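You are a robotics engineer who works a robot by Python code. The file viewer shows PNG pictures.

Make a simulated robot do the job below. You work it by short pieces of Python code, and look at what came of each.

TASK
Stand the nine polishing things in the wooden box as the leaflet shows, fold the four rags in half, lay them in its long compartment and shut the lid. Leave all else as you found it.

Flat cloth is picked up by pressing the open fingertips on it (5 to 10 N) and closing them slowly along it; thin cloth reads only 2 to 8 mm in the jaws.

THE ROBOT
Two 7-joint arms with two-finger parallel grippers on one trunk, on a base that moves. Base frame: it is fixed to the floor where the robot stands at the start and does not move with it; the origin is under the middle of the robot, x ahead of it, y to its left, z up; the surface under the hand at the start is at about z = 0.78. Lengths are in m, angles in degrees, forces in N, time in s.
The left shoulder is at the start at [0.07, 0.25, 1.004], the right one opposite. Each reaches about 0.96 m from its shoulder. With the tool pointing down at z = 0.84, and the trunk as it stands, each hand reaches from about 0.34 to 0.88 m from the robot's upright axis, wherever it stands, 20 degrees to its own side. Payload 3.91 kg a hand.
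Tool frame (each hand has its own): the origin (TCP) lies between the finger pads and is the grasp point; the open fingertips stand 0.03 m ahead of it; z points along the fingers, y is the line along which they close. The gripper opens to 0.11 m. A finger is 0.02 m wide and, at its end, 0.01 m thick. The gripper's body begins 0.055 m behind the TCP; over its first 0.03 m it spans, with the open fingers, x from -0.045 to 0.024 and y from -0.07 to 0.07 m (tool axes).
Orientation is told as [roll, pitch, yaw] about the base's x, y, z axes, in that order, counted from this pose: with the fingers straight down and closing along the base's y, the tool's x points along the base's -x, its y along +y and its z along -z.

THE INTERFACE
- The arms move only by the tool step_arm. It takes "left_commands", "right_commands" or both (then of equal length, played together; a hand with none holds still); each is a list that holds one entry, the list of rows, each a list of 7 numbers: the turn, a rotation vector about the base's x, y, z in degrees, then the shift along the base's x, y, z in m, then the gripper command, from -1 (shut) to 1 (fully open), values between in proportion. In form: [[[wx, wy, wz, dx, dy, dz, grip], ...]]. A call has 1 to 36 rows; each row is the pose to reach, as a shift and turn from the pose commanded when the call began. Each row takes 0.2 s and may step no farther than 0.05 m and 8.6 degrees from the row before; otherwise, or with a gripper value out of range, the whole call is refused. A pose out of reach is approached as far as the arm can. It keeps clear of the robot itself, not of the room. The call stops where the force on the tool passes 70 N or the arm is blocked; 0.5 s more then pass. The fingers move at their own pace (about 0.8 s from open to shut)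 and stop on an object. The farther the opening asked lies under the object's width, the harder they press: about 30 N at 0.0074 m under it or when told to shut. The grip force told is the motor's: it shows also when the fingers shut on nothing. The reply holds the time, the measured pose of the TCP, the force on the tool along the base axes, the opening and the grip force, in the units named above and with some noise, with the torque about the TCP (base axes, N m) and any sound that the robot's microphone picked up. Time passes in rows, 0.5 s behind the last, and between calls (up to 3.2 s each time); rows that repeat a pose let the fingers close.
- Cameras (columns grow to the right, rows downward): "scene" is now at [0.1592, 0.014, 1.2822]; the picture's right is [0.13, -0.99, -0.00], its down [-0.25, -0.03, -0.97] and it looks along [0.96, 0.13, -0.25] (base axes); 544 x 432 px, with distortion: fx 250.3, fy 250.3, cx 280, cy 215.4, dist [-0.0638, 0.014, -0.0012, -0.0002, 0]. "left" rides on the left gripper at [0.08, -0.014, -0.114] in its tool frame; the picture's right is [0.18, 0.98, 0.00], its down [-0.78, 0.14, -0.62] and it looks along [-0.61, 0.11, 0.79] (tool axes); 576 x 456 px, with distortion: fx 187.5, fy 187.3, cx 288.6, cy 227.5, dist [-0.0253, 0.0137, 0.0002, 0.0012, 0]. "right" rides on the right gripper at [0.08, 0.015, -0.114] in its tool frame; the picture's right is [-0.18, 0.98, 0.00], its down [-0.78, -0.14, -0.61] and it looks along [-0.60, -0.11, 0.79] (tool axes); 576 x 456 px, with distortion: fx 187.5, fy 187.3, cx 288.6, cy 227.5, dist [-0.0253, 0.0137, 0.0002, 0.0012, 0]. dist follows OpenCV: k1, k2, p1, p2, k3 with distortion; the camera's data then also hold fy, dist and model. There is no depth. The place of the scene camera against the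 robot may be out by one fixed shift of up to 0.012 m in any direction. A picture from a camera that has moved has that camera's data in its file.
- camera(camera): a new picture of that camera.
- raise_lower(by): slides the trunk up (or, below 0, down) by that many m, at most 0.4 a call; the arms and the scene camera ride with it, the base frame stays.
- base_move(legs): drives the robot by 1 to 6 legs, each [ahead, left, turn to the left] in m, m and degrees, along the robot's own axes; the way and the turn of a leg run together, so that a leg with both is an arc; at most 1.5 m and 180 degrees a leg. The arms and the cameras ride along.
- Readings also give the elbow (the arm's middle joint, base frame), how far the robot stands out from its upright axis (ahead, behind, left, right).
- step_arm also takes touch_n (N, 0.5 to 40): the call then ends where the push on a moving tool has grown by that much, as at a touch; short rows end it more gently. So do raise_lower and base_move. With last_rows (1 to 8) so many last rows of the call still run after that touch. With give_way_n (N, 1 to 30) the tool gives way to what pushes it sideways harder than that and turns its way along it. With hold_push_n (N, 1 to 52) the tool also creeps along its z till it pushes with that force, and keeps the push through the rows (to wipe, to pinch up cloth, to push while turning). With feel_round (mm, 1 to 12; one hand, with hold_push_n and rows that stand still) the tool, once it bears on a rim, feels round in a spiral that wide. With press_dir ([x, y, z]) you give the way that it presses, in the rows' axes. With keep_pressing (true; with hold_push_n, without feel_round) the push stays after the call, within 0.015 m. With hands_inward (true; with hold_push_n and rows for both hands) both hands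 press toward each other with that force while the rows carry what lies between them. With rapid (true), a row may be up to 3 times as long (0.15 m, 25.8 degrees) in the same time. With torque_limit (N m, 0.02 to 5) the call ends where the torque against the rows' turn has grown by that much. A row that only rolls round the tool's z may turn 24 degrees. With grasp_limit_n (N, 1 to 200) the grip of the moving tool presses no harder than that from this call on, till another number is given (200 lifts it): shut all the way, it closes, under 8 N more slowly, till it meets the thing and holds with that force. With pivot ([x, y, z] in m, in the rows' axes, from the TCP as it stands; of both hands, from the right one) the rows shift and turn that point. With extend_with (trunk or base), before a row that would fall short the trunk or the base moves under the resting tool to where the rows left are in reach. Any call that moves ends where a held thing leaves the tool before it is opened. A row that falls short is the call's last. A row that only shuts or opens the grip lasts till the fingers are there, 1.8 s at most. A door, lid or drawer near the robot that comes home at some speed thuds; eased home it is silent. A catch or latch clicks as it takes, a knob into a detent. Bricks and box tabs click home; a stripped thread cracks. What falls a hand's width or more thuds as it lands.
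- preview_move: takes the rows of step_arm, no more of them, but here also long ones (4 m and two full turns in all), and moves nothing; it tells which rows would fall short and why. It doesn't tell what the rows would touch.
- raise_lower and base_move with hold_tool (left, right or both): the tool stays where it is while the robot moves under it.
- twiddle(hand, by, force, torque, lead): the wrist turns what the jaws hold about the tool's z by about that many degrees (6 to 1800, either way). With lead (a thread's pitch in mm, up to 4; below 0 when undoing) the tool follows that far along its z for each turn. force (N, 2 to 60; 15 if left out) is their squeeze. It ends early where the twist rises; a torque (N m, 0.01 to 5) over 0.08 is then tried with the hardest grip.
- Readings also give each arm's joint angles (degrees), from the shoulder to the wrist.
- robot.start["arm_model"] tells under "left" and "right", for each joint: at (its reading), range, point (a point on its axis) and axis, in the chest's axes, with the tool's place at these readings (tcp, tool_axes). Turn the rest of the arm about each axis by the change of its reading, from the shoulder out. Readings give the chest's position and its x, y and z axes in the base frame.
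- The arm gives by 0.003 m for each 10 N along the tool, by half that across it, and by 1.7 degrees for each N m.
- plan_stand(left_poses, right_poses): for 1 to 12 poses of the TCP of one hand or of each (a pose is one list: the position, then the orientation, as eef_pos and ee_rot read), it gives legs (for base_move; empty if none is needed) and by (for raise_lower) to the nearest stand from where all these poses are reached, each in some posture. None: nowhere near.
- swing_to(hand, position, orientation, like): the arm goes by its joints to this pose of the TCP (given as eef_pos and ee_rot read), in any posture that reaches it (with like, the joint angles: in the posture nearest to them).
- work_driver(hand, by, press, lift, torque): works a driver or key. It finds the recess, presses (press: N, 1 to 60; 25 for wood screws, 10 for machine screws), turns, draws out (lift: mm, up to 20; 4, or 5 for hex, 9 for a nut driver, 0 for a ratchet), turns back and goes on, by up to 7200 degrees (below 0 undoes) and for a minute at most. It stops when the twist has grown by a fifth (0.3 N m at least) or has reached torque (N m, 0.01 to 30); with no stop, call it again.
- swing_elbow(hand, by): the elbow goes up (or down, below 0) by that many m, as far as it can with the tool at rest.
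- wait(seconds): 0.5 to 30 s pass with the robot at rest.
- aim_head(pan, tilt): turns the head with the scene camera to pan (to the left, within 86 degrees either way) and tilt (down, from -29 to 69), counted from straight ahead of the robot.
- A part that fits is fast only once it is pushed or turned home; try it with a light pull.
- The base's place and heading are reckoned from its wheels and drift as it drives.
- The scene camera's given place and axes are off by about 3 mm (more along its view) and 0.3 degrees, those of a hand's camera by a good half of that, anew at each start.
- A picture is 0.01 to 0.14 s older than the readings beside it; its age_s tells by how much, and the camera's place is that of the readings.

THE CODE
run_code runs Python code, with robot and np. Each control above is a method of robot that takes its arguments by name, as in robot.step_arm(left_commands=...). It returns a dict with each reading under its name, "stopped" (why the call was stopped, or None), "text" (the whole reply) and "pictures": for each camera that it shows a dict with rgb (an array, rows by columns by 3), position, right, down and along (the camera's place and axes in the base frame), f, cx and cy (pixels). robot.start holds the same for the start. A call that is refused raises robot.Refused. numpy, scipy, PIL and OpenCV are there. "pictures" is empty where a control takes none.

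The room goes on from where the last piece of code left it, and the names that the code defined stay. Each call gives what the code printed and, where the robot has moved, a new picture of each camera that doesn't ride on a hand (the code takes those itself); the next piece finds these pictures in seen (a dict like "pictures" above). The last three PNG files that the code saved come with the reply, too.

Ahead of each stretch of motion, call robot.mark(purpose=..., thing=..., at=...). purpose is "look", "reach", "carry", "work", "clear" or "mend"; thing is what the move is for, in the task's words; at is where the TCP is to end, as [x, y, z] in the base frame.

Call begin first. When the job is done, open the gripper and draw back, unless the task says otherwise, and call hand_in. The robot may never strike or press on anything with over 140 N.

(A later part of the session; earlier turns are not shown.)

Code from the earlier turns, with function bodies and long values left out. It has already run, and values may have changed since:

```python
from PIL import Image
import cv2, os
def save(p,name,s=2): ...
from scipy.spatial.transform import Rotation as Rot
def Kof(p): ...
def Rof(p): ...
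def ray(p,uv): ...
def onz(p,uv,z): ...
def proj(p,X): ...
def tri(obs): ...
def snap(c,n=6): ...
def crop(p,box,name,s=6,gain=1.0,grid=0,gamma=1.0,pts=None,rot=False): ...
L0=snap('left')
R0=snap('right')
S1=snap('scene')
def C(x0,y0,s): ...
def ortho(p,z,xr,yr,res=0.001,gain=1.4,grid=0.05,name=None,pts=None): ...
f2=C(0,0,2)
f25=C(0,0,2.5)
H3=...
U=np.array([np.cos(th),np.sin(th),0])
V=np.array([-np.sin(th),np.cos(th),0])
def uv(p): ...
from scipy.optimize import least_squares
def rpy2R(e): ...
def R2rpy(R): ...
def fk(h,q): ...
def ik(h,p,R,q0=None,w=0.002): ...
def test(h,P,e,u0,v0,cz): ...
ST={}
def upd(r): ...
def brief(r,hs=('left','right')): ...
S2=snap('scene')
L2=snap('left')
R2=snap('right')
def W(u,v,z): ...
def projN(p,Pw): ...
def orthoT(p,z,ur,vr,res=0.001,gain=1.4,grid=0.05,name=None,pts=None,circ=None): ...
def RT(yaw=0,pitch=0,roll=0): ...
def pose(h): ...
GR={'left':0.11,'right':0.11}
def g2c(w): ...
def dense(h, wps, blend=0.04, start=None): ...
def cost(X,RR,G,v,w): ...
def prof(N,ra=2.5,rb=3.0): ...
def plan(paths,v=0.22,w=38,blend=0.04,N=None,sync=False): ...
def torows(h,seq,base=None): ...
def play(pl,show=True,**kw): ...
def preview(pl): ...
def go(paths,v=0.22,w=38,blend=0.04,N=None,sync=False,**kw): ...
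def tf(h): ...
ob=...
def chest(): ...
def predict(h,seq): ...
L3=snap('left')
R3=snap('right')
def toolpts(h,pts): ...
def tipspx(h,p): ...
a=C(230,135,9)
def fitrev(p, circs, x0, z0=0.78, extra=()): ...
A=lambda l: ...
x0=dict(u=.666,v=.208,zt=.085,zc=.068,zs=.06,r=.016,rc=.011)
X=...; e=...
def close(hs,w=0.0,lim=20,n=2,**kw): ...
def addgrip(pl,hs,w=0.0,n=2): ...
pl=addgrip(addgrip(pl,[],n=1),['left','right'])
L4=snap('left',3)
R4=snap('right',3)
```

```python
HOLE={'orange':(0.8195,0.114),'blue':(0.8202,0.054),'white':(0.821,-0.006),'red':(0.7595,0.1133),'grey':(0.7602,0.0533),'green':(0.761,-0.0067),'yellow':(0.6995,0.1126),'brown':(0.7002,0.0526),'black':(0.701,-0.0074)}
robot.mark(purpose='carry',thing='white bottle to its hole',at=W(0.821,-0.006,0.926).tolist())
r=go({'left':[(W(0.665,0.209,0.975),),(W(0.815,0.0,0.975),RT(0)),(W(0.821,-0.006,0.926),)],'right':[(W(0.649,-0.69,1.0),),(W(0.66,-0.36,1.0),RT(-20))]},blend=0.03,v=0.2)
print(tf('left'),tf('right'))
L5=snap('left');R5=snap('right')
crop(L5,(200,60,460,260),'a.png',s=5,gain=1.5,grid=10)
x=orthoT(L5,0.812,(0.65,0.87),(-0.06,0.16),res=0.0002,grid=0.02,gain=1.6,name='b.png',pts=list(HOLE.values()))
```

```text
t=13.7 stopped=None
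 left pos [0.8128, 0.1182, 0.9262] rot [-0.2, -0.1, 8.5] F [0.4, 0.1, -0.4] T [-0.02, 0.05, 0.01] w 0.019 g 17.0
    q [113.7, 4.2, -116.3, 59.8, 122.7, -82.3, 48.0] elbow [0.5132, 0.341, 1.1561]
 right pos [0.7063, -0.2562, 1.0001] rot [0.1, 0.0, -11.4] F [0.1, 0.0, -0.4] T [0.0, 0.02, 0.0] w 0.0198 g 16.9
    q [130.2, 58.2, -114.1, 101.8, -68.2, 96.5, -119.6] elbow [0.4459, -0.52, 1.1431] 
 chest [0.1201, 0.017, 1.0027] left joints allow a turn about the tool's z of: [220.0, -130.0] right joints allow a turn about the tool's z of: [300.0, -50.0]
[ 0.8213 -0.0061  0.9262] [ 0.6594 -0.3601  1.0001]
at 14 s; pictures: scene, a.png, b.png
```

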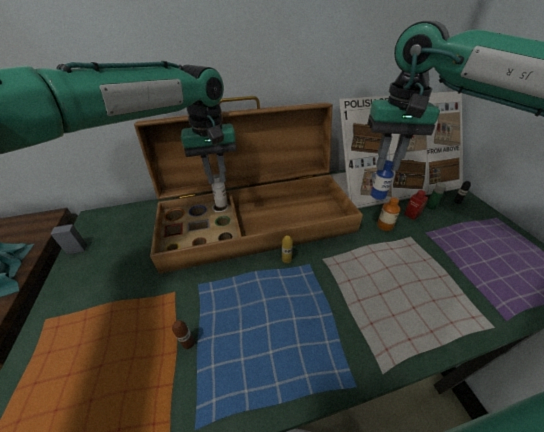

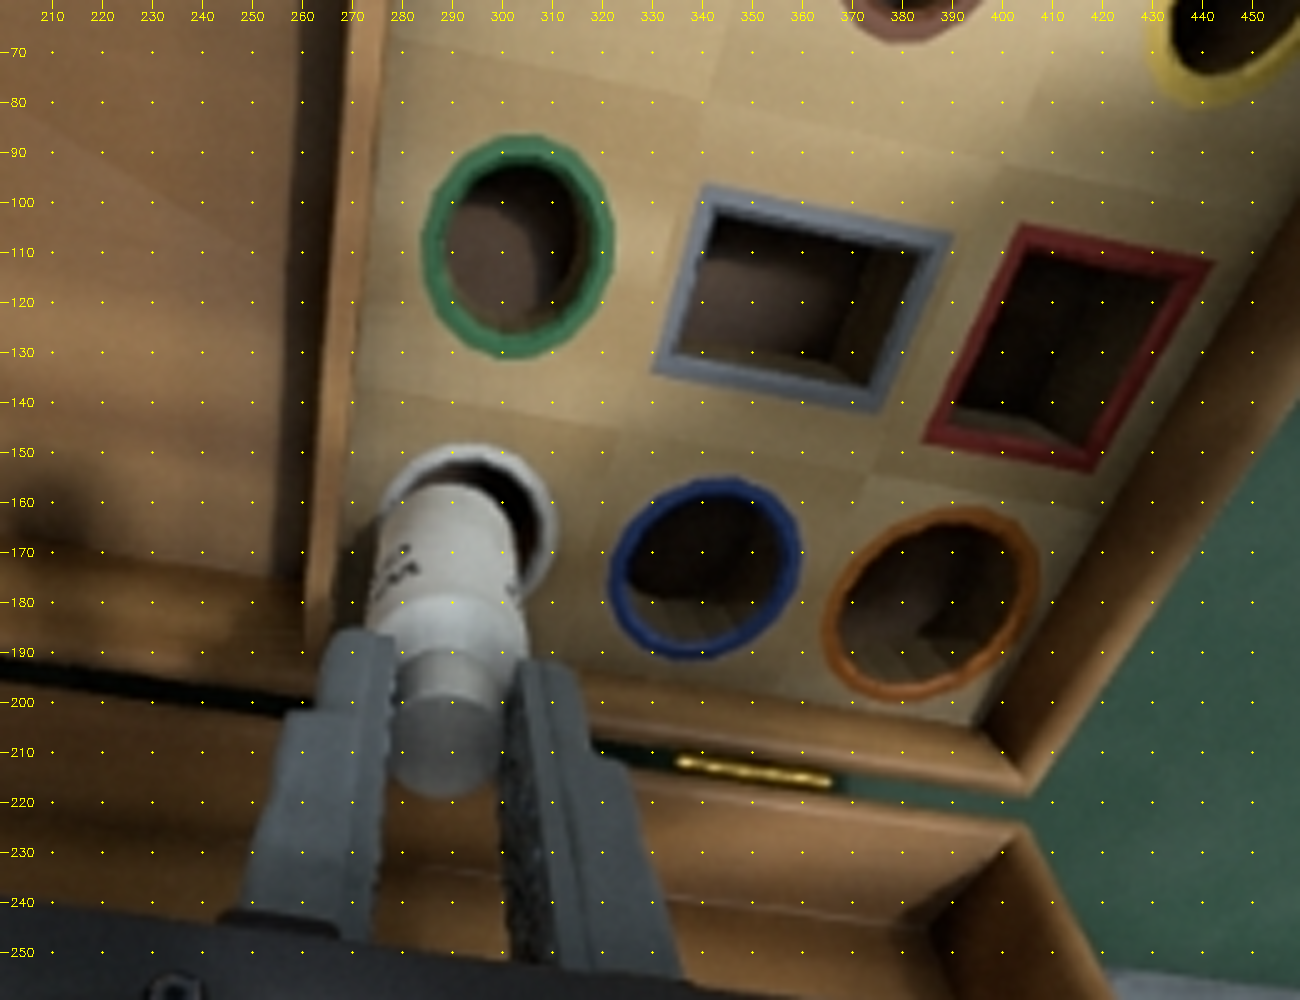

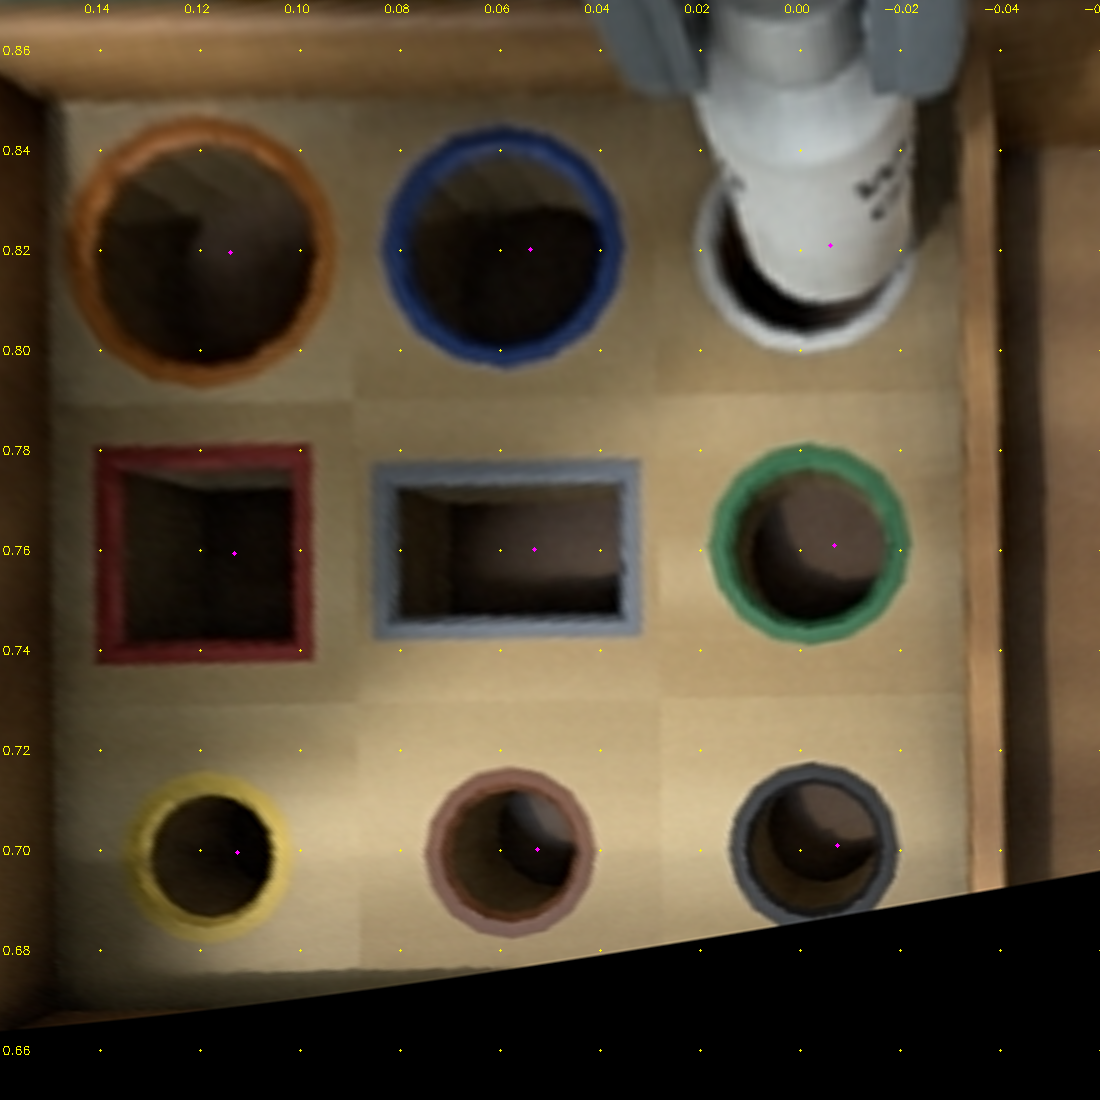

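```python
GRID={'orange':(1,1),'blue':(1,0),'white':(1,-1),'red':(0,1),'grey':(0,0),'green':(0,-1),'yellow':(-1,1),'brown':(-1,0),'black':(-1,-1)}
OUT={'orange':0.0265,'blue':0.0239,'white':0.0221,'green':0.0199,'yellow':0.0167,'brown':0.0168,'black':0.0168,'red':(0.0217,0.0217),'grey':(0.0175,0.0266)}
def outline(k):
    c=np.array(GRID[k])*0.06; o=OUT[k]
    if np.ndim(o)==0:
        t=np.linspace(0,2*np.pi,40,endpoint=False); n=np.c_[np.cos(t),np.sin(t)]; return c+o*n,n
    P_=[];N_=[]
    for s in np.linspace(-.8,.8,10):
        for sg in(-1,1):
            P_+=[(sg*o[0],s*o[1]),(s*o[0],sg*o[1])];N_+=[(sg,0),(0,sg)]
    return c+np.array(P_),np.array(N_,float)
def samp(p,Pw):
    u,v=projN(p,Pw); sh=u.shape
    im=cv2.remap(np.asarray(p['rgb'],np.float32),u.reshape(sh[0],-1).astype(np.float32),v.reshape(sh[0],-1).astype(np.float32),cv2.INTER_CUBIC,borderValue=(np.nan,)*3)
    return im.reshape(*sh,3)
def rackW(x,Q):
    c,s=np.cos(x[2]),np.sin(x[2]); uu=x[0]+c*Q[...,0]-s*Q[...,1]; vv=x[1]+s*Q[...,0]+c*Q[...,1]
    return uu[...,None]*U+vv[...,None]*V+np.array([0,0,x[3]])
def fitrack(p,keys,x0=(0.7602,0.058,0.01,0.813),wz=0.3,wy=30):
    Q=np.vstack([outline(k)[0] for k in keys]);Nn=np.vstack([outline(k)[1] for k in keys]); x=np.array(x0,float)
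    def wood(c):
        c=np.maximum(c,1); return np.exp(-((np.log(c[...,0]/c[...,1])-0.17)/0.09)**2-((np.log(c[...,1]/c[...,2])-0.38)/0.17)**2)*np.clip((c[...,0]-35)/30,0,1)
    best=(-1,)
    for du in np.arange(-.008,.0081,.001):
        for dv in np.arange(-.009,.0091,.001):
            xx=x+[du,dv,0,0]; S=samp(p,rackW(xx,Q[:,None]+Nn[:,None]*np.array([-.0018,.0018])[None,:,None]))
            w_=wood(S); sc=np.nansum(w_[:,1]*(1-w_[:,0]))
            if sc>best[0]: best=(sc,xx)
    x=best[1]; ts=np.linspace(-.002,.002,41)
    for it in range(3):
        S=samp(p,rackW(x,Q[:,None]+Nn[:,None]*ts[None,:,None]))
        dcol=S[:,-1]-S[:,0]; nrm=np.linalg.norm(dcol,axis=1)
        pr=np.einsum('ijk,ik->ij',S-S[:,:1],dcol)/np.maximum(nrm,1)[:,None]**2
        t=ts[-1]-np.clip(pr,0,1).mean(1)*(ts[-1]-ts[0])
        ok=np.isfinite(t)&(nrm>18)&(wood(S[:,-1])>0.15)
        px=np.stack(projN(p,rackW(x,Q[ok]+Nn[ok]*t[ok,None])),-1)
        def f(y):
            X=onz(p,px,y[3]); d=np.c_[X@U-y[0],X@V-y[1]]; c,s=np.cos(y[2]),np.sin(y[2]); d=np.c_[c*d[:,0]+s*d[:,1],-s*d[:,0]+c*d[:,1]]
            return np.r_[(((d-Q[ok])*Nn[ok]).sum(1)-y[4])*1000,(y[3]-x0[3])*1000*wz,(y[2]-x0[2])*wy,y[4]*3000]
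        s=least_squares(f,np.r_[x,0],loss='soft_l1',f_scale=0.3,x_scale=0.001); x=s.x[:4]
    print('rack',x,'n',ok.sum(),'mad %.2f'%np.median(np.abs(s.fun)),'dr %.4f'%s.x[4]); return x
def holeuv(x,k): return uv(rackW(x,np.array(GRID[k])*0.06))
def fitfoot(p,z,c0,r,span=75,half=0.003):
    # front arc of the foot as seen from camera
    cam=uv(p['position']); c=np.array(c0[:2],float); a0=np.arctan2(cam[1]-c[1],cam[0]-c[0])
    t=a0+np.radians(np.linspace(-span,span,31)); n=np.c_[np.cos(t),np.sin(t)]; ts=np.linspace(-half,half,61)
    for it in range(3):
        Qq=c+n[:,None]*(r+ts)[None,:,None]; S=samp(p,Qq[...,:1]*U+Qq[...,1:]*V+np.array([0,0,z]))
        g=np.linalg.norm(S[:,4:]-S[:,:-4],axis=2); k=g.argmax(1); tt=ts[2:-2][k]; E=c+n*(r+tt)[:,None]
        s=least_squares(lambda y:(np.linalg.norm(E-y,axis=1)-r)*1000,c,loss='soft_l1',f_scale=0.2,x_scale=0.001); c=s.x
    print('foot',c,'mad %.2f'%np.median(np.abs(s.fun))); return c
def showfit(h,p,x,k,zb,c,r,name='b.png'):
    hc=holeuv(x,k); ur=(hc[0]-.045,hc[0]+.045); vr=(hc[1]-.045,hc[1]+.045)
    i1=orthoT(p,x[3],ur,vr,res=0.00015,grid=0.01,gain=1.7,pts=[uv(q) for q in rackW(x,np.vstack([outline(kk)[0] for kk in GRID]))])
    i2=orthoT(p,zb,ur,vr,res=0.00015,grid=0.01,gain=1.7,circ=[(c[0],c[1],r)] if np.ndim(r)==0 else None,pts=[hc,c] if np.ndim(r)==0 else [hc]+[np.array(c[:2])+[r[0]*i,r[1]*j] for i in(-1,1) for j in(-1,1)])
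    n=min(len(i1),len(i2)); Image.fromarray(np.hstack([i1[:n],i2[:n]])).save(name)
xr=fitrack(L5,list(GRID)); hc=holeuv(xr,'white'); zb=tf('left')[2]-0.102
c=fitfoot(L5,zb,tf('left'),0.0163); print(hc,'corr',hc[:2]-c)
showfit('left',L5,xr,'white',zb,c,0.0163)
```

```text
rack [0.76   0.058  0.0142 0.8141] n 322 mad 0.16 dr -0.0000
foot [ 0.8219 -0.0063] mad 0.40
[ 0.8208 -0.0012  0.8141] corr [-0.0011  0.0051]
at 14 s; pictures: b.png
```

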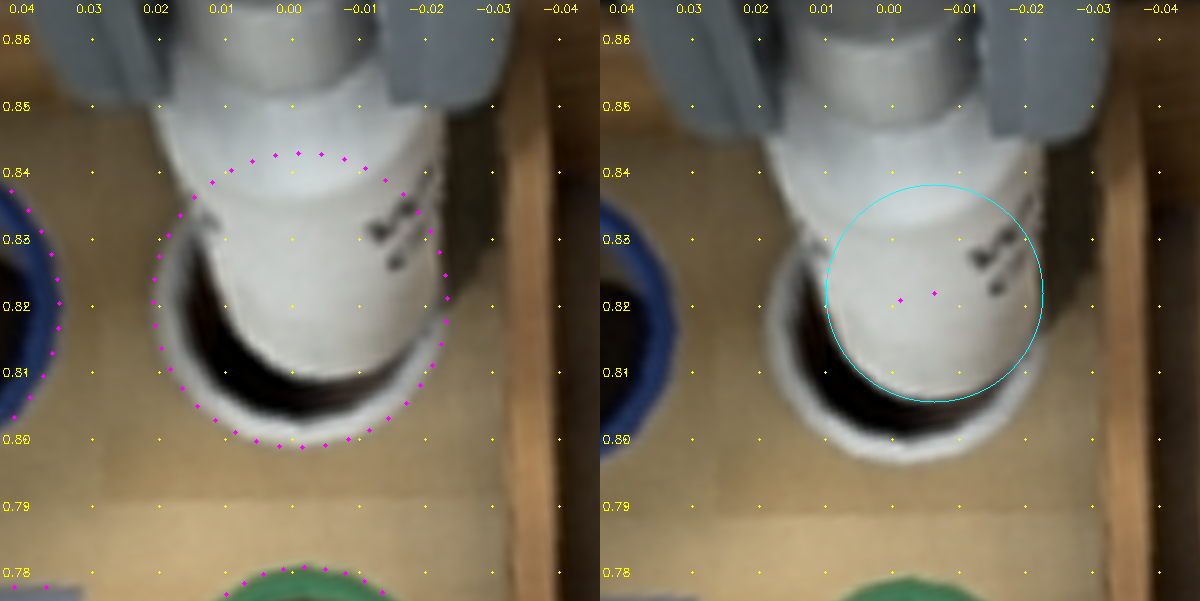

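```python
def insert(h,corr,zend,dz0=0.004,touch=4,dyaw=0):
    p,R=pose(h); q=p+corr[0]*U+corr[1]*V
    R1=Rot.from_euler('z',dyaw,degrees=True).as_matrix()@R
    seq=[(q-[0,0,dz0/2],R1,GR[h]),(q-[0,0,dz0],R1,GR[h])]
    zs=np.arange(q[2]-dz0-0.005,zend,-0.005)
    seq+=[(np.r_[q[:2],z],R1,GR[h]) for z in list(zs)+[zend]]
    r=play({h:seq},touch_n=touch); print(tf(h)); return r
r=insert('left',(-0.0012,0.0054),0.885)
L6=snap('left',3); x=crop(L6,(220,130,360,270),'a.png',s=6,gain=1.5,grid=10)
```

```text
t=16.3 stopped=stopped in row 10 (left hand): the force on the tool changed by as much as was asked; the commanded pose now lies on the row's line, as far along as the tool got
 left pos [0.8108, 0.1239, 0.8891] rot [-0.2, -0.1, 8.5] F [-0.1, 0.5, 0.7] T [-0.01, 0.02, 0.0] w 0.019 g 17.6
    q [111.6, 5.2, -117.6, 62.5, 121.2, -78.8, 49.0] elbow [0.517, 0.3499, 1.142] 
 chest [0.12, 0.0171, 1.0028] left joints allow a turn about the tool's z of: [220.0, -130.0] stopped in row 10 (left hand): the force on the tool changed by as much as was asked; the commanded pose now lies on the row's line, as far along as the tool got
[ 0.8202 -0.0002  0.8891]
at 16 s; pictures: scene, a.png
```

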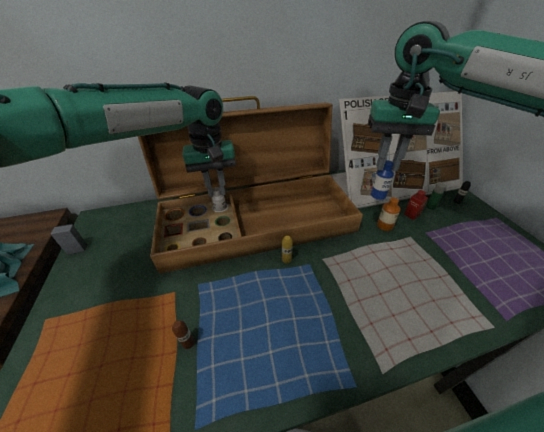

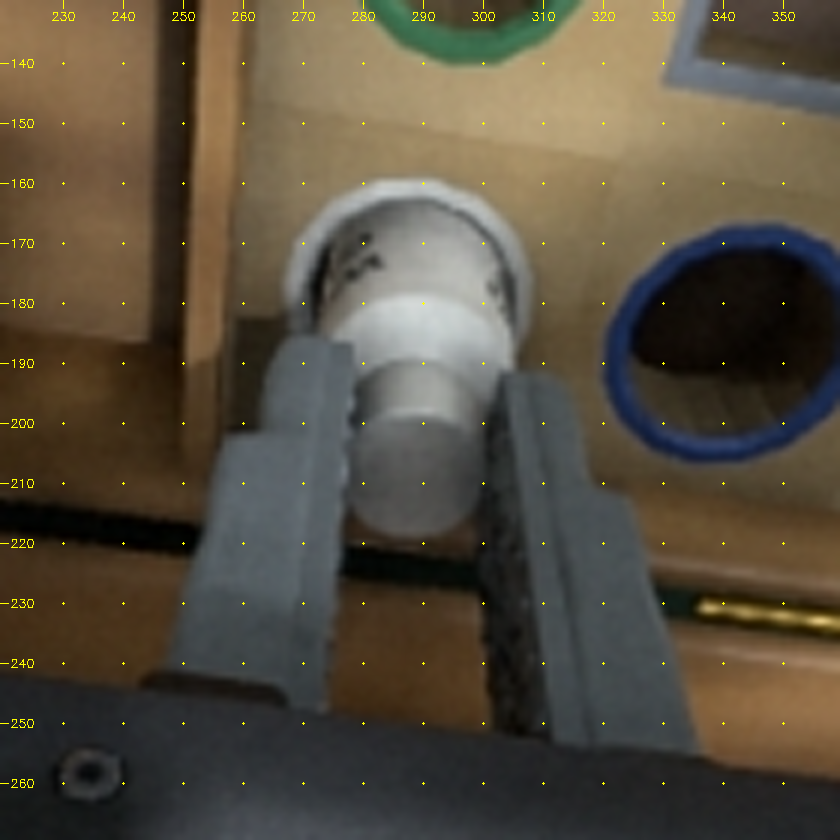

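```python
def release(h,w,n=2):
    r=upd(robot.step_arm(**{h+'_commands':[[[0,0,0,0,0,0,g2c(w)]]]})); GR[h]=w; return r
def cat(*pls):
    hs=set().union(*[p.keys() for p in pls]); out={h:[] for h in hs}
    for p in pls:
        n=len(next(iter(p.values())))
        for h in hs:
            out[h]+= p[h] if h in p else [out[h][-1] if out[h] else (*pose(h),GR[h])]*n
    return out
def par(pa,pb,delay=0):
    # run pb (other hand) starting 'delay' rows after pa
    ha=next(iter(pa));hb=next(iter(pb)); A_=list(pa[ha]); B_=[(*pose(hb),GR[hb])]*delay+list(pb[hb])
    n=max(len(A_),len(B_)); return {ha:A_+[A_[-1]]*(n-len(A_)),hb:B_+[B_[-1]]*(n-len(B_))}
robot.mark(purpose='clear',thing='white bottle',at=W(0.82,0.0,0.95).tolist())
release('left',0.034)
robot.mark(purpose='carry',thing='blue bottle to its hole',at=W(0.8202,0.054,0.927).tolist())
pa=plan({'left':[(W(0.8202,0.0,0.96),),(W(0.785,0.30,0.97),RT(3),0.06),(W(0.787,0.359,0.925),)]},blend=0.03)
pb=plan({'right':[(W(0.812,0.054,0.995),RT(0)),(W(0.8202,0.054,0.927),)]},blend=0.025,v=0.2)
pl=par(pa,pb,2); preview(pl)
print(min(np.linalg.norm(a_[0]-b_[0]) for a_,b_ in zip(pl['left'],pl['right'])))
r=play(pl); print(tf('left'),tf('right'))
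L7=snap('left');R7=snap('right')
xr=fitrack(R7,[k for k in GRID if k not in('white',)],x0=(0.7602,0.054,0.012,0.814)); hc=holeuv(xr,'blue'); zb=tf('right')[2]-0.102
c=fitfoot(R7,zb,tf('right'),0.0181); print(hc,'corr',hc[:2]-c)
showfit('right',R7,xr,'blue',zb,c,0.0181)
x=crop(L7,(230,135,350,255),'a.png',s=8,gain=1.8,grid=10)
```

```text
18 rows: every row is in reach
0.3068081485228188
t=21.6 stopped=None
 left pos [0.7237, 0.4733, 0.9253] rot [0.0, -0.1, 11.6] F [0.5, 0.6, -0.2] T [-0.09, 0.06, 0.0] w 0.0603 g 0.0
    q [122.0, 44.2, -124.4, 80.5, 113.7, -83.4, 31.3] elbow [0.365, 0.578, 1.1522]
 right pos [0.8019, 0.1766, 0.9267] rot [-0.2, -0.2, 8.7] F [0.0, 0.1, -0.6] T [-0.02, 0.0, 0.0] w 0.0198 g 17.8
    q [109.1, -1.4, -107.9, 53.3, -64.3, 87.2, -129.2] elbow [0.5931, -0.1351, 1.1282] 
 chest [0.1201, 0.0202, 1.0026] left joints allow a turn about the tool's z of: [200.0, -140.0] right joints allow a turn about the tool's z of: [310.0, -40.0]
[0.787  0.3584 0.9253] [0.8194 0.0533 0.9267]
rack [0.761  0.0569 0.0143 0.8121] n 275 mad 0.14 dr -0.0000
foot [0.8194 0.0521] mad 0.33
[0.821  0.0577 0.8121] corr [0.0016 0.0057]
at 22 s; pictures: scene, b.png, a.png
```

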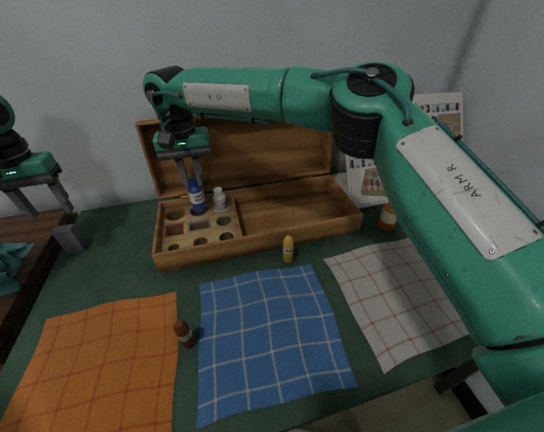

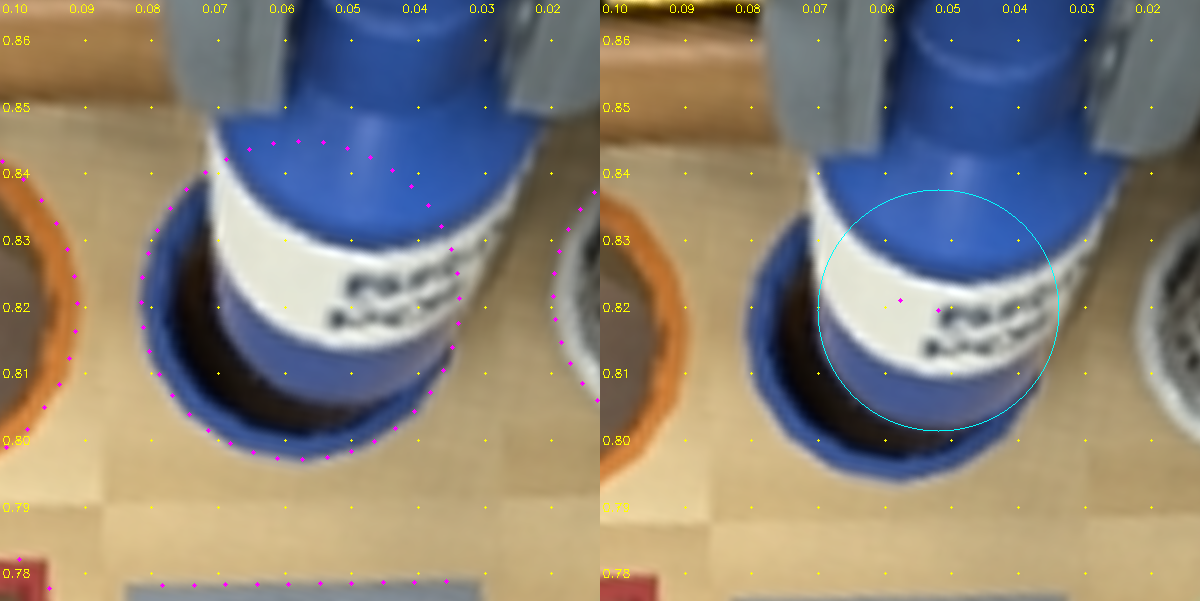

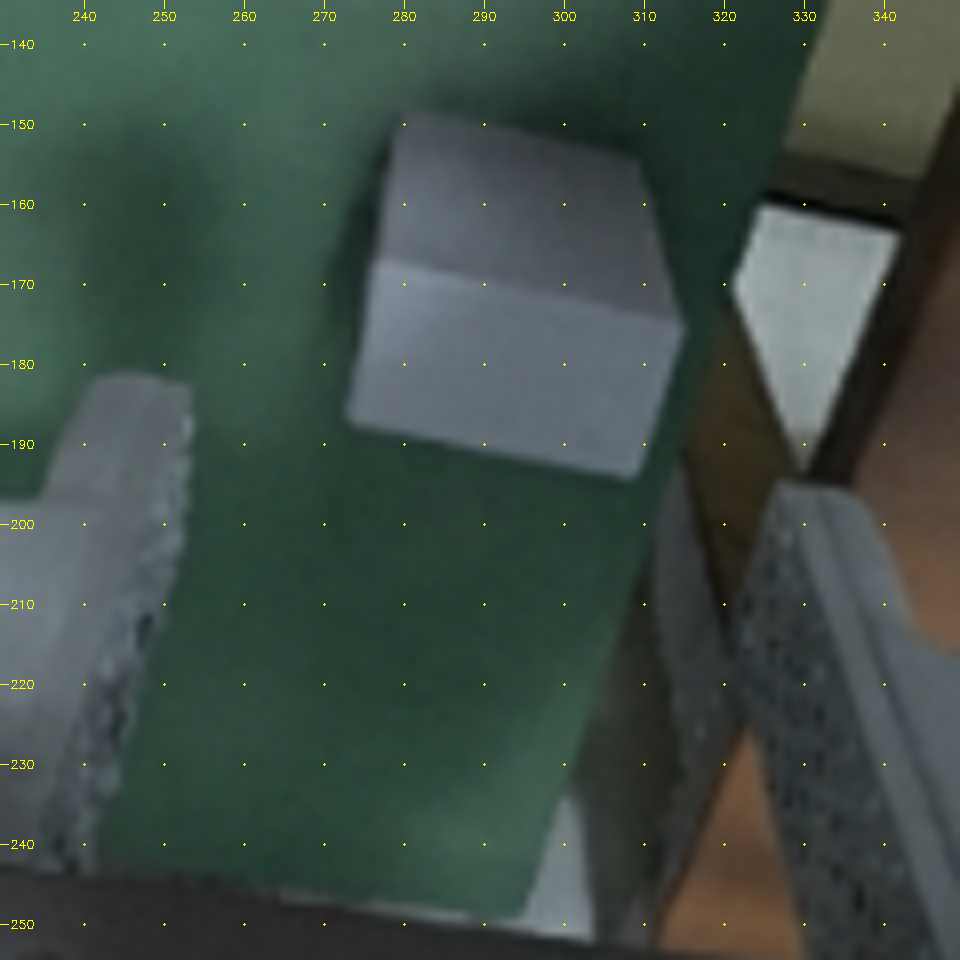

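```python
r=insert('right',(0.0017,0.0055),0.886)
R8=snap('right',3); x=crop(R8,(220,130,360,270),'a.png',s=6,gain=1.5,grid=10)
a=C(230,135,8)
for z in (0.852,0.854,0.856): print(z,[uv(onz(L7,a(*q),z)) for q in [(374,258),(685,322),(637,481),(345,420)]])
print([uv(onz(L7,a(*q),0.78)) for q in [(397,108),(638,155)]])
X,e=tri([(L7,a(374,258)),H3['grey_FR'][0],(L2,C(225,55,7)(537,688))]);print(uv(X),e)
```

```text
t=24.4 stopped=stopped in row 10 (right hand): the force on the tool changed by as much as was asked; the commanded pose now lies on the row's line, as far along as the tool got
 right pos [0.8024, 0.1825, 0.8887] rot [-0.2, -0.2, 8.7] F [0.0, -0.2, 0.5] T [-0.05, 0.01, 0.01] w 0.0198 g 17.1
    q [106.1, -1.8, -108.8, 53.8, -66.0, 84.5, -128.4] elbow [0.5979, -0.1311, 1.1081] 
 chest [0.1199, 0.0204, 1.0026] right joints allow a turn about the tool's z of: [310.0, -40.0] stopped in row 10 (right hand): the force on the tool changed by as much as was asked; the commanded pose now lies on the row's line, as far along as the tool got
[0.8208 0.059  0.8887]
0.852 [array([0.7763, 0.3434, 0.852 ]), array([0.7754, 0.384 , 0.852 ]), array([0.7988, 0.3847, 0.852 ]), array([0.799 , 0.3438, 0.852 ])]
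0.854 [array([0.7756, 0.3433, 0.854 ]), array([0.7747, 0.3835, 0.854 ]), array([0.7978, 0.3842, 0.854 ]), array([0.798 , 0.3437, 0.854 ])]
0.856 [array([0.7748, 0.3433, 0.856 ]), array([0.774, 0.383, 0.856]), array([0.7969, 0.3837, 0.856 ]), array([0.797 , 0.3437, 0.856 ])]
[array([0.7775, 0.3435, 0.78  ]), array([0.7758, 0.3842, 0.78  ])]
[0.7777 0.3426 0.8472] [array([-0.7, -0.5]), array([-0. , -0.1]), array([0.3, 0.3])]
at 24 s; pictures: scene, a.png
```

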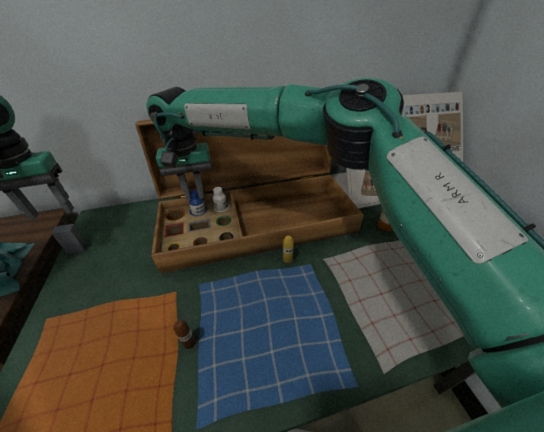

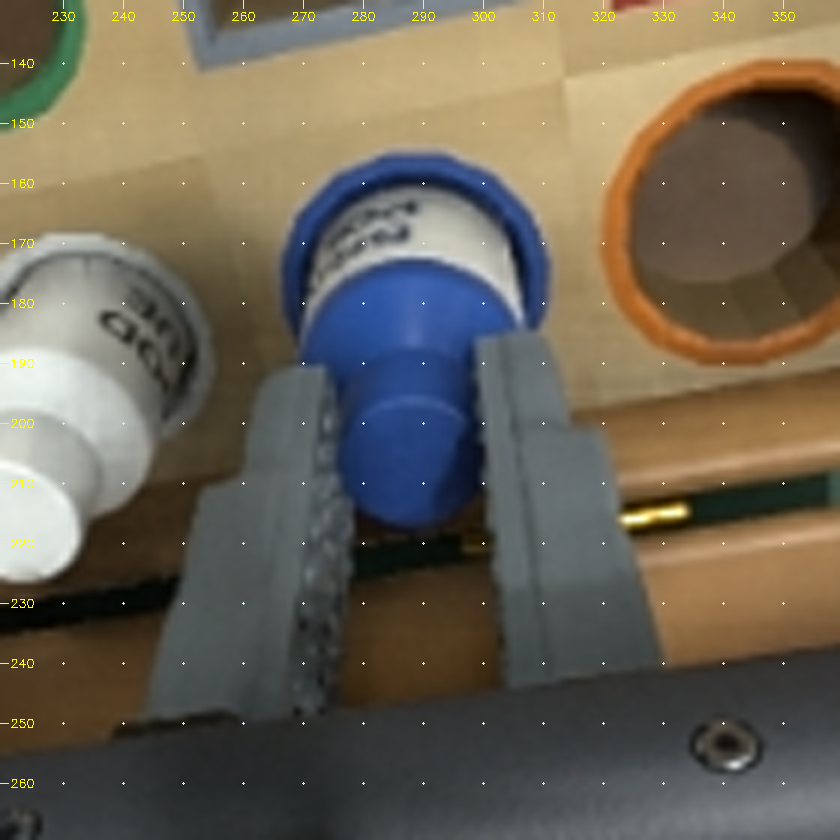

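```python
robot.mark(purpose='clear',thing='blue bottle',at=W(0.82,0.059,0.95).tolist())
release('right',0.034)
robot.mark(purpose='reach',thing='orange bottle',at=W(0.6695,-0.423,0.925).tolist())
r=go({'right':[(W(0.8208,0.059,0.97),),(W(0.675,-0.40,0.975),RT(-20),0.04),(W(0.6695,-0.423,0.925),)]},blend=0.035)
print(tf('right'))
R9=snap('right')
crop(R9,(240,135,340,235),'a.png',s=9,gain=1.4,grid=10)
x=crop(R9,(120,130,280,260),'b.png',s=8,gain=1.6,grid=10)
```

```text
t=29.4 stopped=None
 right pos [0.7261, -0.3178, 0.9247] rot [0.3, 0.0, -11.2] F [-0.1, -0.2, 0.1] T [0.02, -0.01, 0.0] w 0.0398 g 0.1
    q [123.9, 65.1, -116.5, 100.7, -75.7, 91.8, -127.7] elbow [0.4309, -0.547, 1.0981] 
 chest [0.1195, 0.0183, 1.0025] right joints allow a turn about the tool's z of: [300.0, -40.0]
[ 0.6697 -0.424   0.9247]
at 29 s; pictures: scene, a.png, b.png
```

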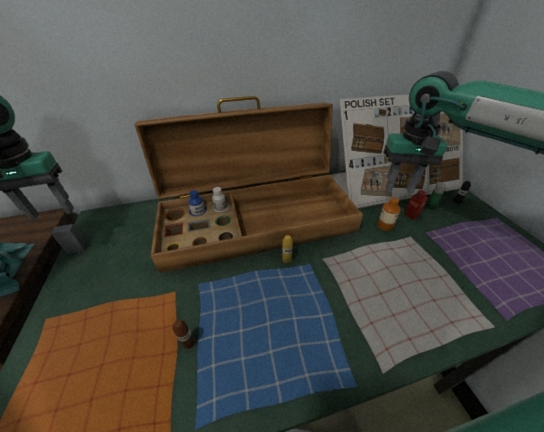

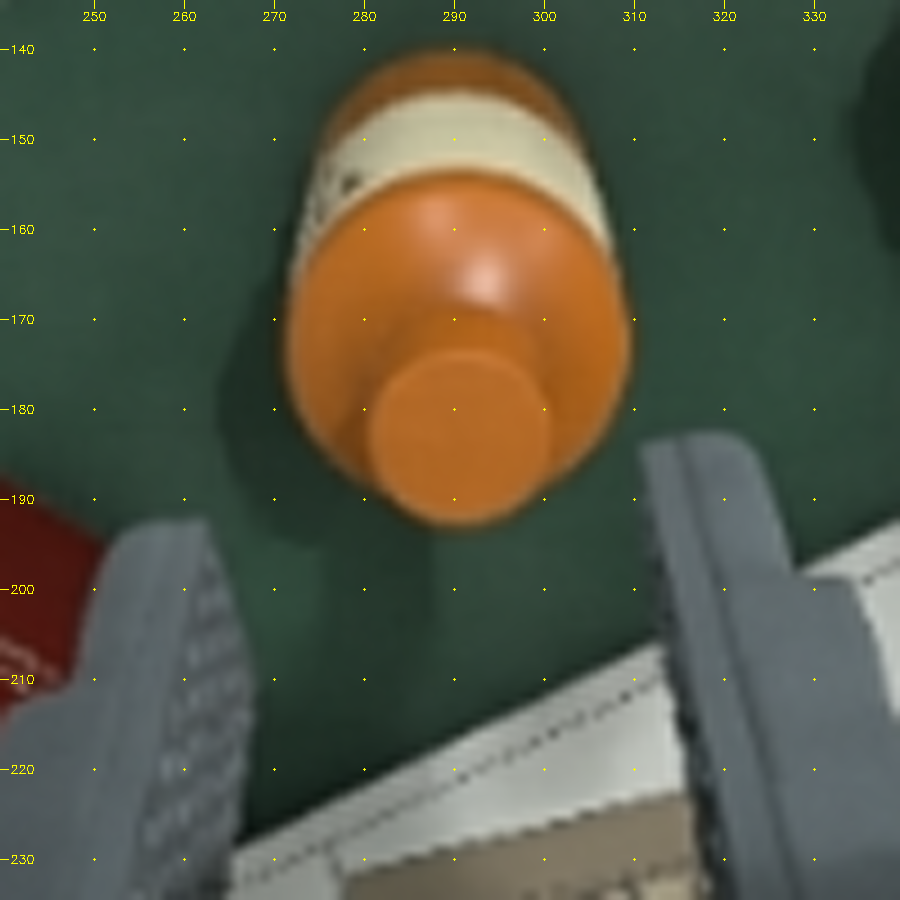

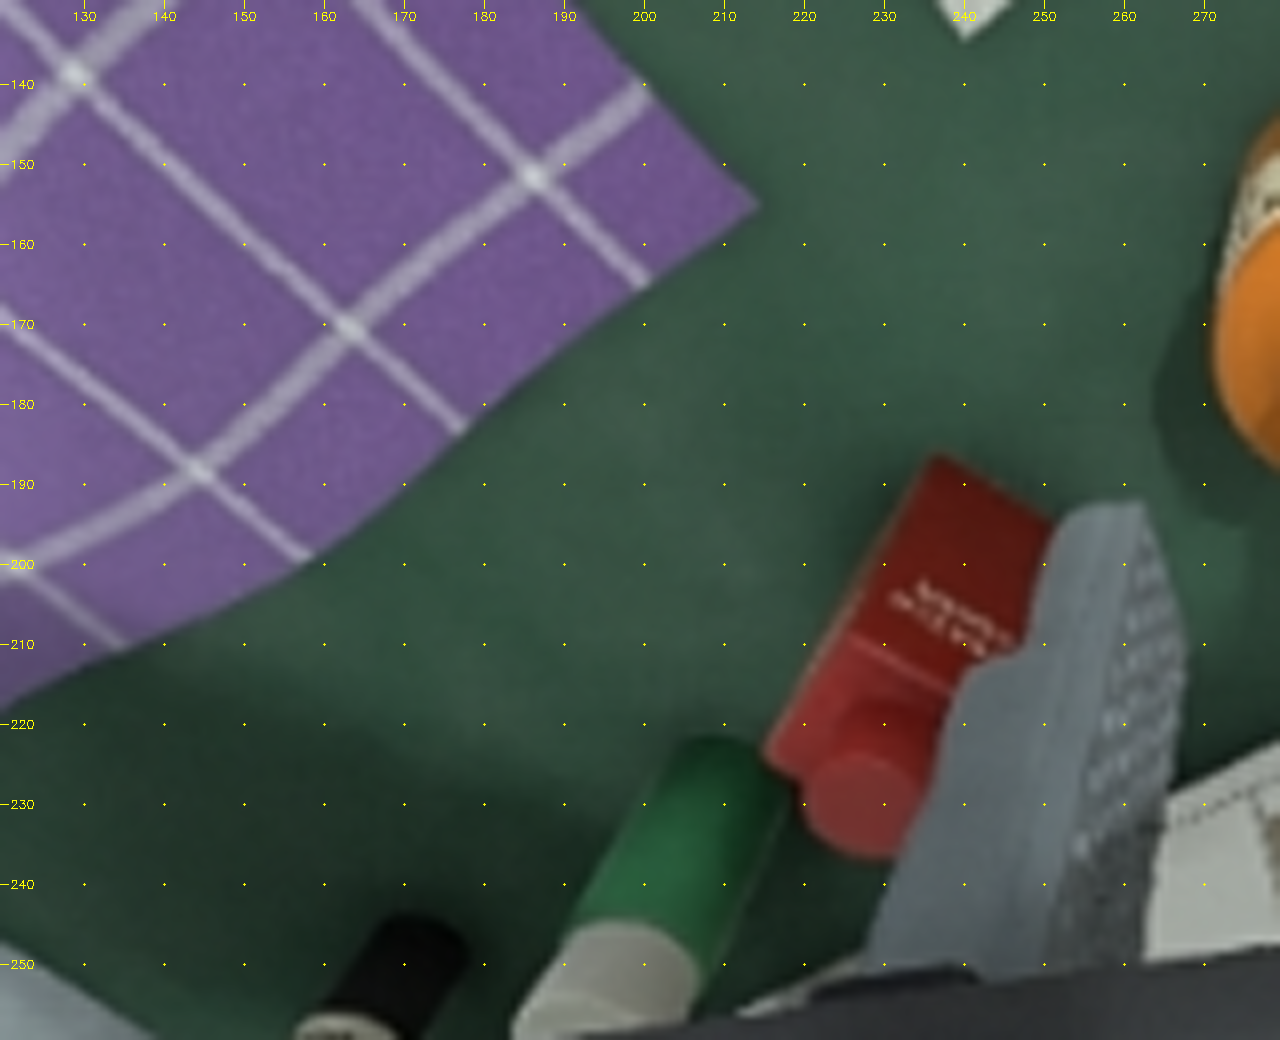

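```python
a=C(240,135,9)
x0=dict(u=.669,v=-.423,zt=.085,zc=.068,zs=.06,r=.02,rc=.011)
fo=fitrev(R9,[('zt','rc',A([(460,348),(370,437),(550,437),(460,527),(396,374),(523,374),(396,500),(524,500)])),('zc','rc',A([(460,305),(410,320),(510,322)])),('zs','r',A([(458,170),(284,340),(632,345),(335,222),(582,224)])),('0','r',A([(455,46),(375,72),(535,74)]))],x0)
X,e=tri([(R9,a(460,437))]+ob['orange'][:2]);print(uv(X),e)
b=C(120,130,8)
X,e=tri([(R9,b(868,806))]+ob['red'][:2]);print('red',uv(X),e)
X,e=tri([(R9,b(848,632)),(R2,C(10,70,6)(830,266))]);print('red sh',uv(X),e)
print([uv(onz(R9,b(*q),0.78)) for q in [(935,451),(1055,521)]])
print([uv(onz(R9,b(*q),X[2])) for q in [(848,632),(952,693),(762,755)]])
```

```text
{'u': np.float64(0.6697), 'v': np.float64(-0.4216), 'zt': np.float64(0.0855), 'zc': np.float64(0.0723), 'zs': np.float64(0.0595), 'r': np.float64(0.0212), 'rc': np.float64(0.0102)} rms 0.18
[ 0.6695 -0.4218  0.8664] [array([-0.3,  0.7]), array([ 0. , -0.1]), array([ 0.2, -0.2])]
red [ 0.6864 -0.5188  0.8625] [array([-0.1,  1. ]), array([-0.3, -0.1]), array([ 0.7, -0.3])]
red sh [ 0.6683 -0.5151  0.8397] [array([-0.5,  0.4]), array([ 0.5, -0.1])]
[array([ 0.6666, -0.5121,  0.78  ]), array([ 0.6898, -0.5017,  0.78  ])]
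[array([ 0.6681, -0.5141,  0.8397]), array([ 0.6854, -0.5075,  0.8397]), array([ 0.679 , -0.5429,  0.8397])]
at 29 s; pictures: none, as the robot has not moved
```

```python
def grasp(h,P_,R,w,lim=20,v=0.1):
    pl=addgrip(addgrip(plan({h:[(P_,R,w)]},v=v),[],n=1),[h])
    r=play(pl,grasp_limit_n=lim); print(tf(h)); return r
r=grasp('right',W(0.6696,-0.4217,0.8825),RT(-20),0.034)
assert 0.017<r['right_width']<0.024
zg=tf('right')[2]-0.78
robot.mark(purpose='carry',thing='orange bottle to its hole',at=W(0.82,0.119,0.926).tolist())
pl=plan({'right':[(W(0.6696,-0.4217,0.995),),(W(0.805,0.119,0.995),RT(2)),(W(0.820,0.119,0.926),)]},blend=0.025,v=0.22)
preview(pl)
r=play(pl); print(tf('right'))
R10=snap('right')
xr=fitrack(R10,['red','grey','green','yellow','brown','black','orange'],x0=(0.761,0.057,0.0143,0.812)); hc=holeuv(xr,'orange'); zb=tf('right')[2]-zg
c=fitfoot(R10,zb,tf('right'),0.021); print(hc,'corr',hc[:2]-c)
showfit('right',R10,xr,'orange',zb,c,0.021)
```

```text
t=31.7 stopped=None
 right pos [0.7253, -0.315, 0.8826] rot [-0.3, -0.1, -11.4] F [-0.4, 0.0, 0.1] T [0.03, 0.04, 0.01] w 0.0202 g 17.5
    q [121.5, 65.2, -119.4, 102.4, -78.1, 87.0, -126.5] elbow [0.4341, -0.5469, 1.09] 
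 chest [0.1194, 0.0183, 1.0023] right joints allow a turn about the tool's z of: [300.0, -40.0]
[ 0.6693 -0.4211  0.8826]
19 rows: every row is in reach
t=35.9 stopped=None
 right pos [0.7938, 0.2437, 0.926] rot [0.1, 0.2, 10.7] F [-0.2, -0.1, -0.4] T [0.02, -0.02, 0.01] w 0.02 g 17.5
    q [106.3, -12.3, -105.9, 38.7, -64.9, 90.6, -133.4] elbow [0.5752, -0.0609, 1.106] 
 chest [0.1198, 0.0205, 1.0028] right joints allow a turn about the tool's z of: [310.0, -40.0]
[0.8215 0.1208 0.926 ]
rack [0.7608 0.057  0.0152 0.8121] n 250 mad 0.12 dr -0.0000
foot [0.8214 0.1198] mad 0.16
[0.8199 0.1179 0.8121] corr [-0.0015 -0.0018]
at 36 s; pictures: scene, b.png
```

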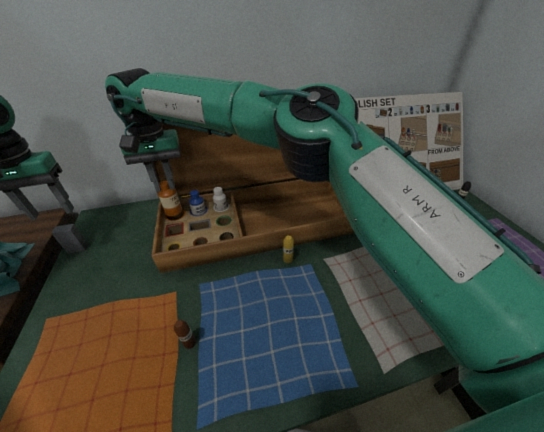

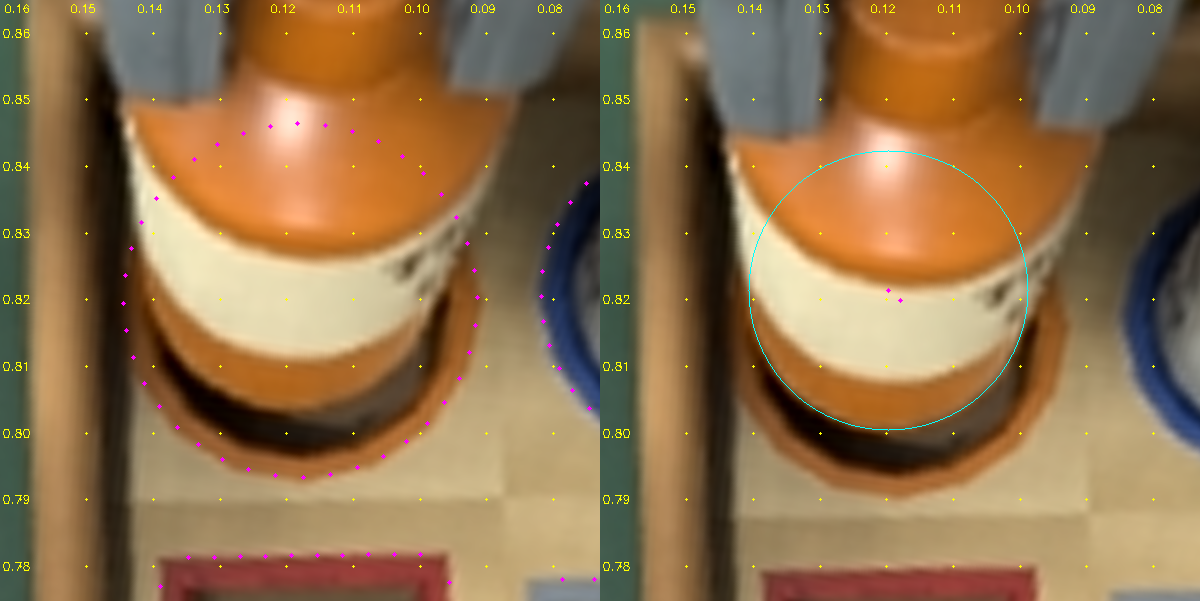

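```python
r=insert('right',(-0.0013,-0.0016),0.886)
R11=snap('right',3); x=crop(R11,(220,130,360,270),'a.png',s=6,gain=1.5,grid=10)
```

```text
t=38.5 stopped=stopped in row 10 (right hand): the force on the tool changed by as much as was asked; the commanded pose now lies on the row's line, as far along as the tool got
 right pos [0.7924, 0.2411, 0.8892] rot [0.2, 0.2, 10.7] F [0.0, 0.3, 0.7] T [0.03, 0.02, 0.0] w 0.02 g 18.0
    q [103.9, -10.8, -106.8, 42.4, -66.4, 87.3, -131.6] elbow [0.583, -0.0702, 1.0912] 
 chest [0.1196, 0.0204, 1.0027] right joints allow a turn about the tool's z of: [310.0, -40.0] stopped in row 10 (right hand): the force on the tool changed by as much as was asked; the commanded pose now lies on the row's line, as far along as the tool got
[0.8198 0.1185 0.8892]
at 38 s; pictures: scene, a.png
```

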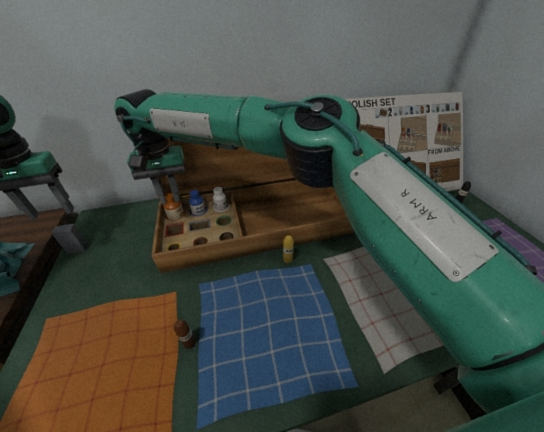

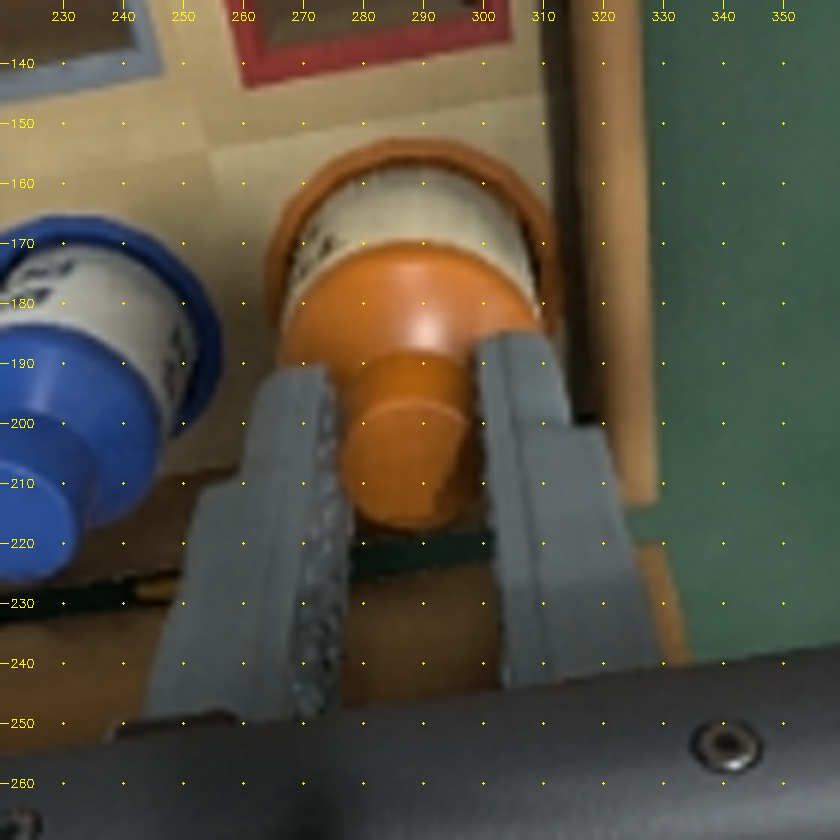

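```python
X,e=tri([(S2,f25(850,248)),(S1,f25(688,219)),(L0,f2(6,552))]);print('leaf TL',uv(X),e)
print(uv(onz(R2,f25(637,352),0.78)),uv(onz(R2,f25(218,443),0.78)))
X,e=tri([(R3,f25(1248,472)),(R2,f25(322,531))]);print('leaf mid',uv(X),e)
for yaw in (-25,-35,-45):
    pl=plan({'right':[(W(0.8198,0.1185,0.97),),(W(0.69,-0.575,0.975),RT(yaw),0.048),(W(0.704,-0.603,0.915),)]},blend=0.035); predict('right',pl['right'])
```

```text
leaf TL [ 0.9132 -0.3666  1.0447] [array([-0.6,  0.6]), array([-0. ,  1.2]), array([-4.5,  2.2])]
[ 0.7545 -0.3596  0.78  ] [ 0.7602 -0.7882  0.78  ]
leaf mid [ 0.8192 -0.63    0.9003] [array([-4.4, -5.6]), array([-1.6,  2.6])]
right q [ 120.   68. -118.   75.  -80.   93. -151.] err 0.0000 elbow [ 0.3344 -0.6124  1.0798]
right q [ 121.   68. -119.   75.  -79.   93. -141.] err 0.0000 elbow [ 0.3343 -0.612   1.0819]
right q [ 122.   68. -120.   75.  -79.   93. -131.] err 0.0000 elbow [ 0.3342 -0.6116  1.0841]
at 38 s; pictures: none, as the robot has not moved
```

```python
robot.mark(purpose='clear',thing='orange bottle',at=W(0.82,0.1185,0.95).tolist())
release('right',0.034)
robot.mark(purpose='reach',thing='green stick and grey block',at=W(0.704,-0.603,0.912).tolist())
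pa=plan({'right':[(W(0.8198,0.1185,0.97),),(W(0.69,-0.585,0.975),RT(-30),0.048),(W(0.704,-0.603,0.912),)]},blend=0.035)
pb=plan({'left':[(W(0.788,0.3638,0.895),RT(1),0.056),(W(0.788,0.3638,0.860),)]},v=0.08)
r=play(par(pa,pb,len(pa['right'])-len(pb['left']))); print(tf('left'),tf('right'))
R12=snap('right');L12=snap('left',3)
crop(R12,(240,135,340,235),'a.png',s=9,gain=1.5,grid=10)
crop(L12,(230,135,350,255),'b.png',s=6,gain=1.8,grid=10)
x=crop(R12,(130,60,480,260),'c.png',s=4,gain=1.6,grid=10)
```

```text
t=45.2 stopped=None
 right pos [0.7874, -0.4896, 0.9126] rot [0.2, 0.1, -21.2] F [0.0, -0.1, 0.1] T [0.0, 0.0, 0.0] w 0.049 g 0.1
    q [119.8, 68.5, -116.5, 75.9, -80.0, 93.7, -145.1] elbow [0.42, -0.5591, 1.0759]
 left pos [0.7238, 0.4786, 0.8604] rot [0.1, 0.0, 9.8] F [0.4, 0.5, 0.1] T [-0.07, 0.05, 0.01] w 0.0573 g 0.2
    q [114.5, 46.3, -121.7, 81.8, 108.6, -79.5, 30.5] elbow [0.371, 0.589, 1.113] 
 chest [0.1195, 0.018, 1.003] left joints allow a turn about the tool's z of: [200.0, -150.0] right joints allow a turn about the tool's z of: [320.0, -20.0]
[0.7879 0.3636 0.8604] [ 0.7043 -0.6031  0.9126]
at 45 s; pictures: scene, a.png, b.png, c.png
```

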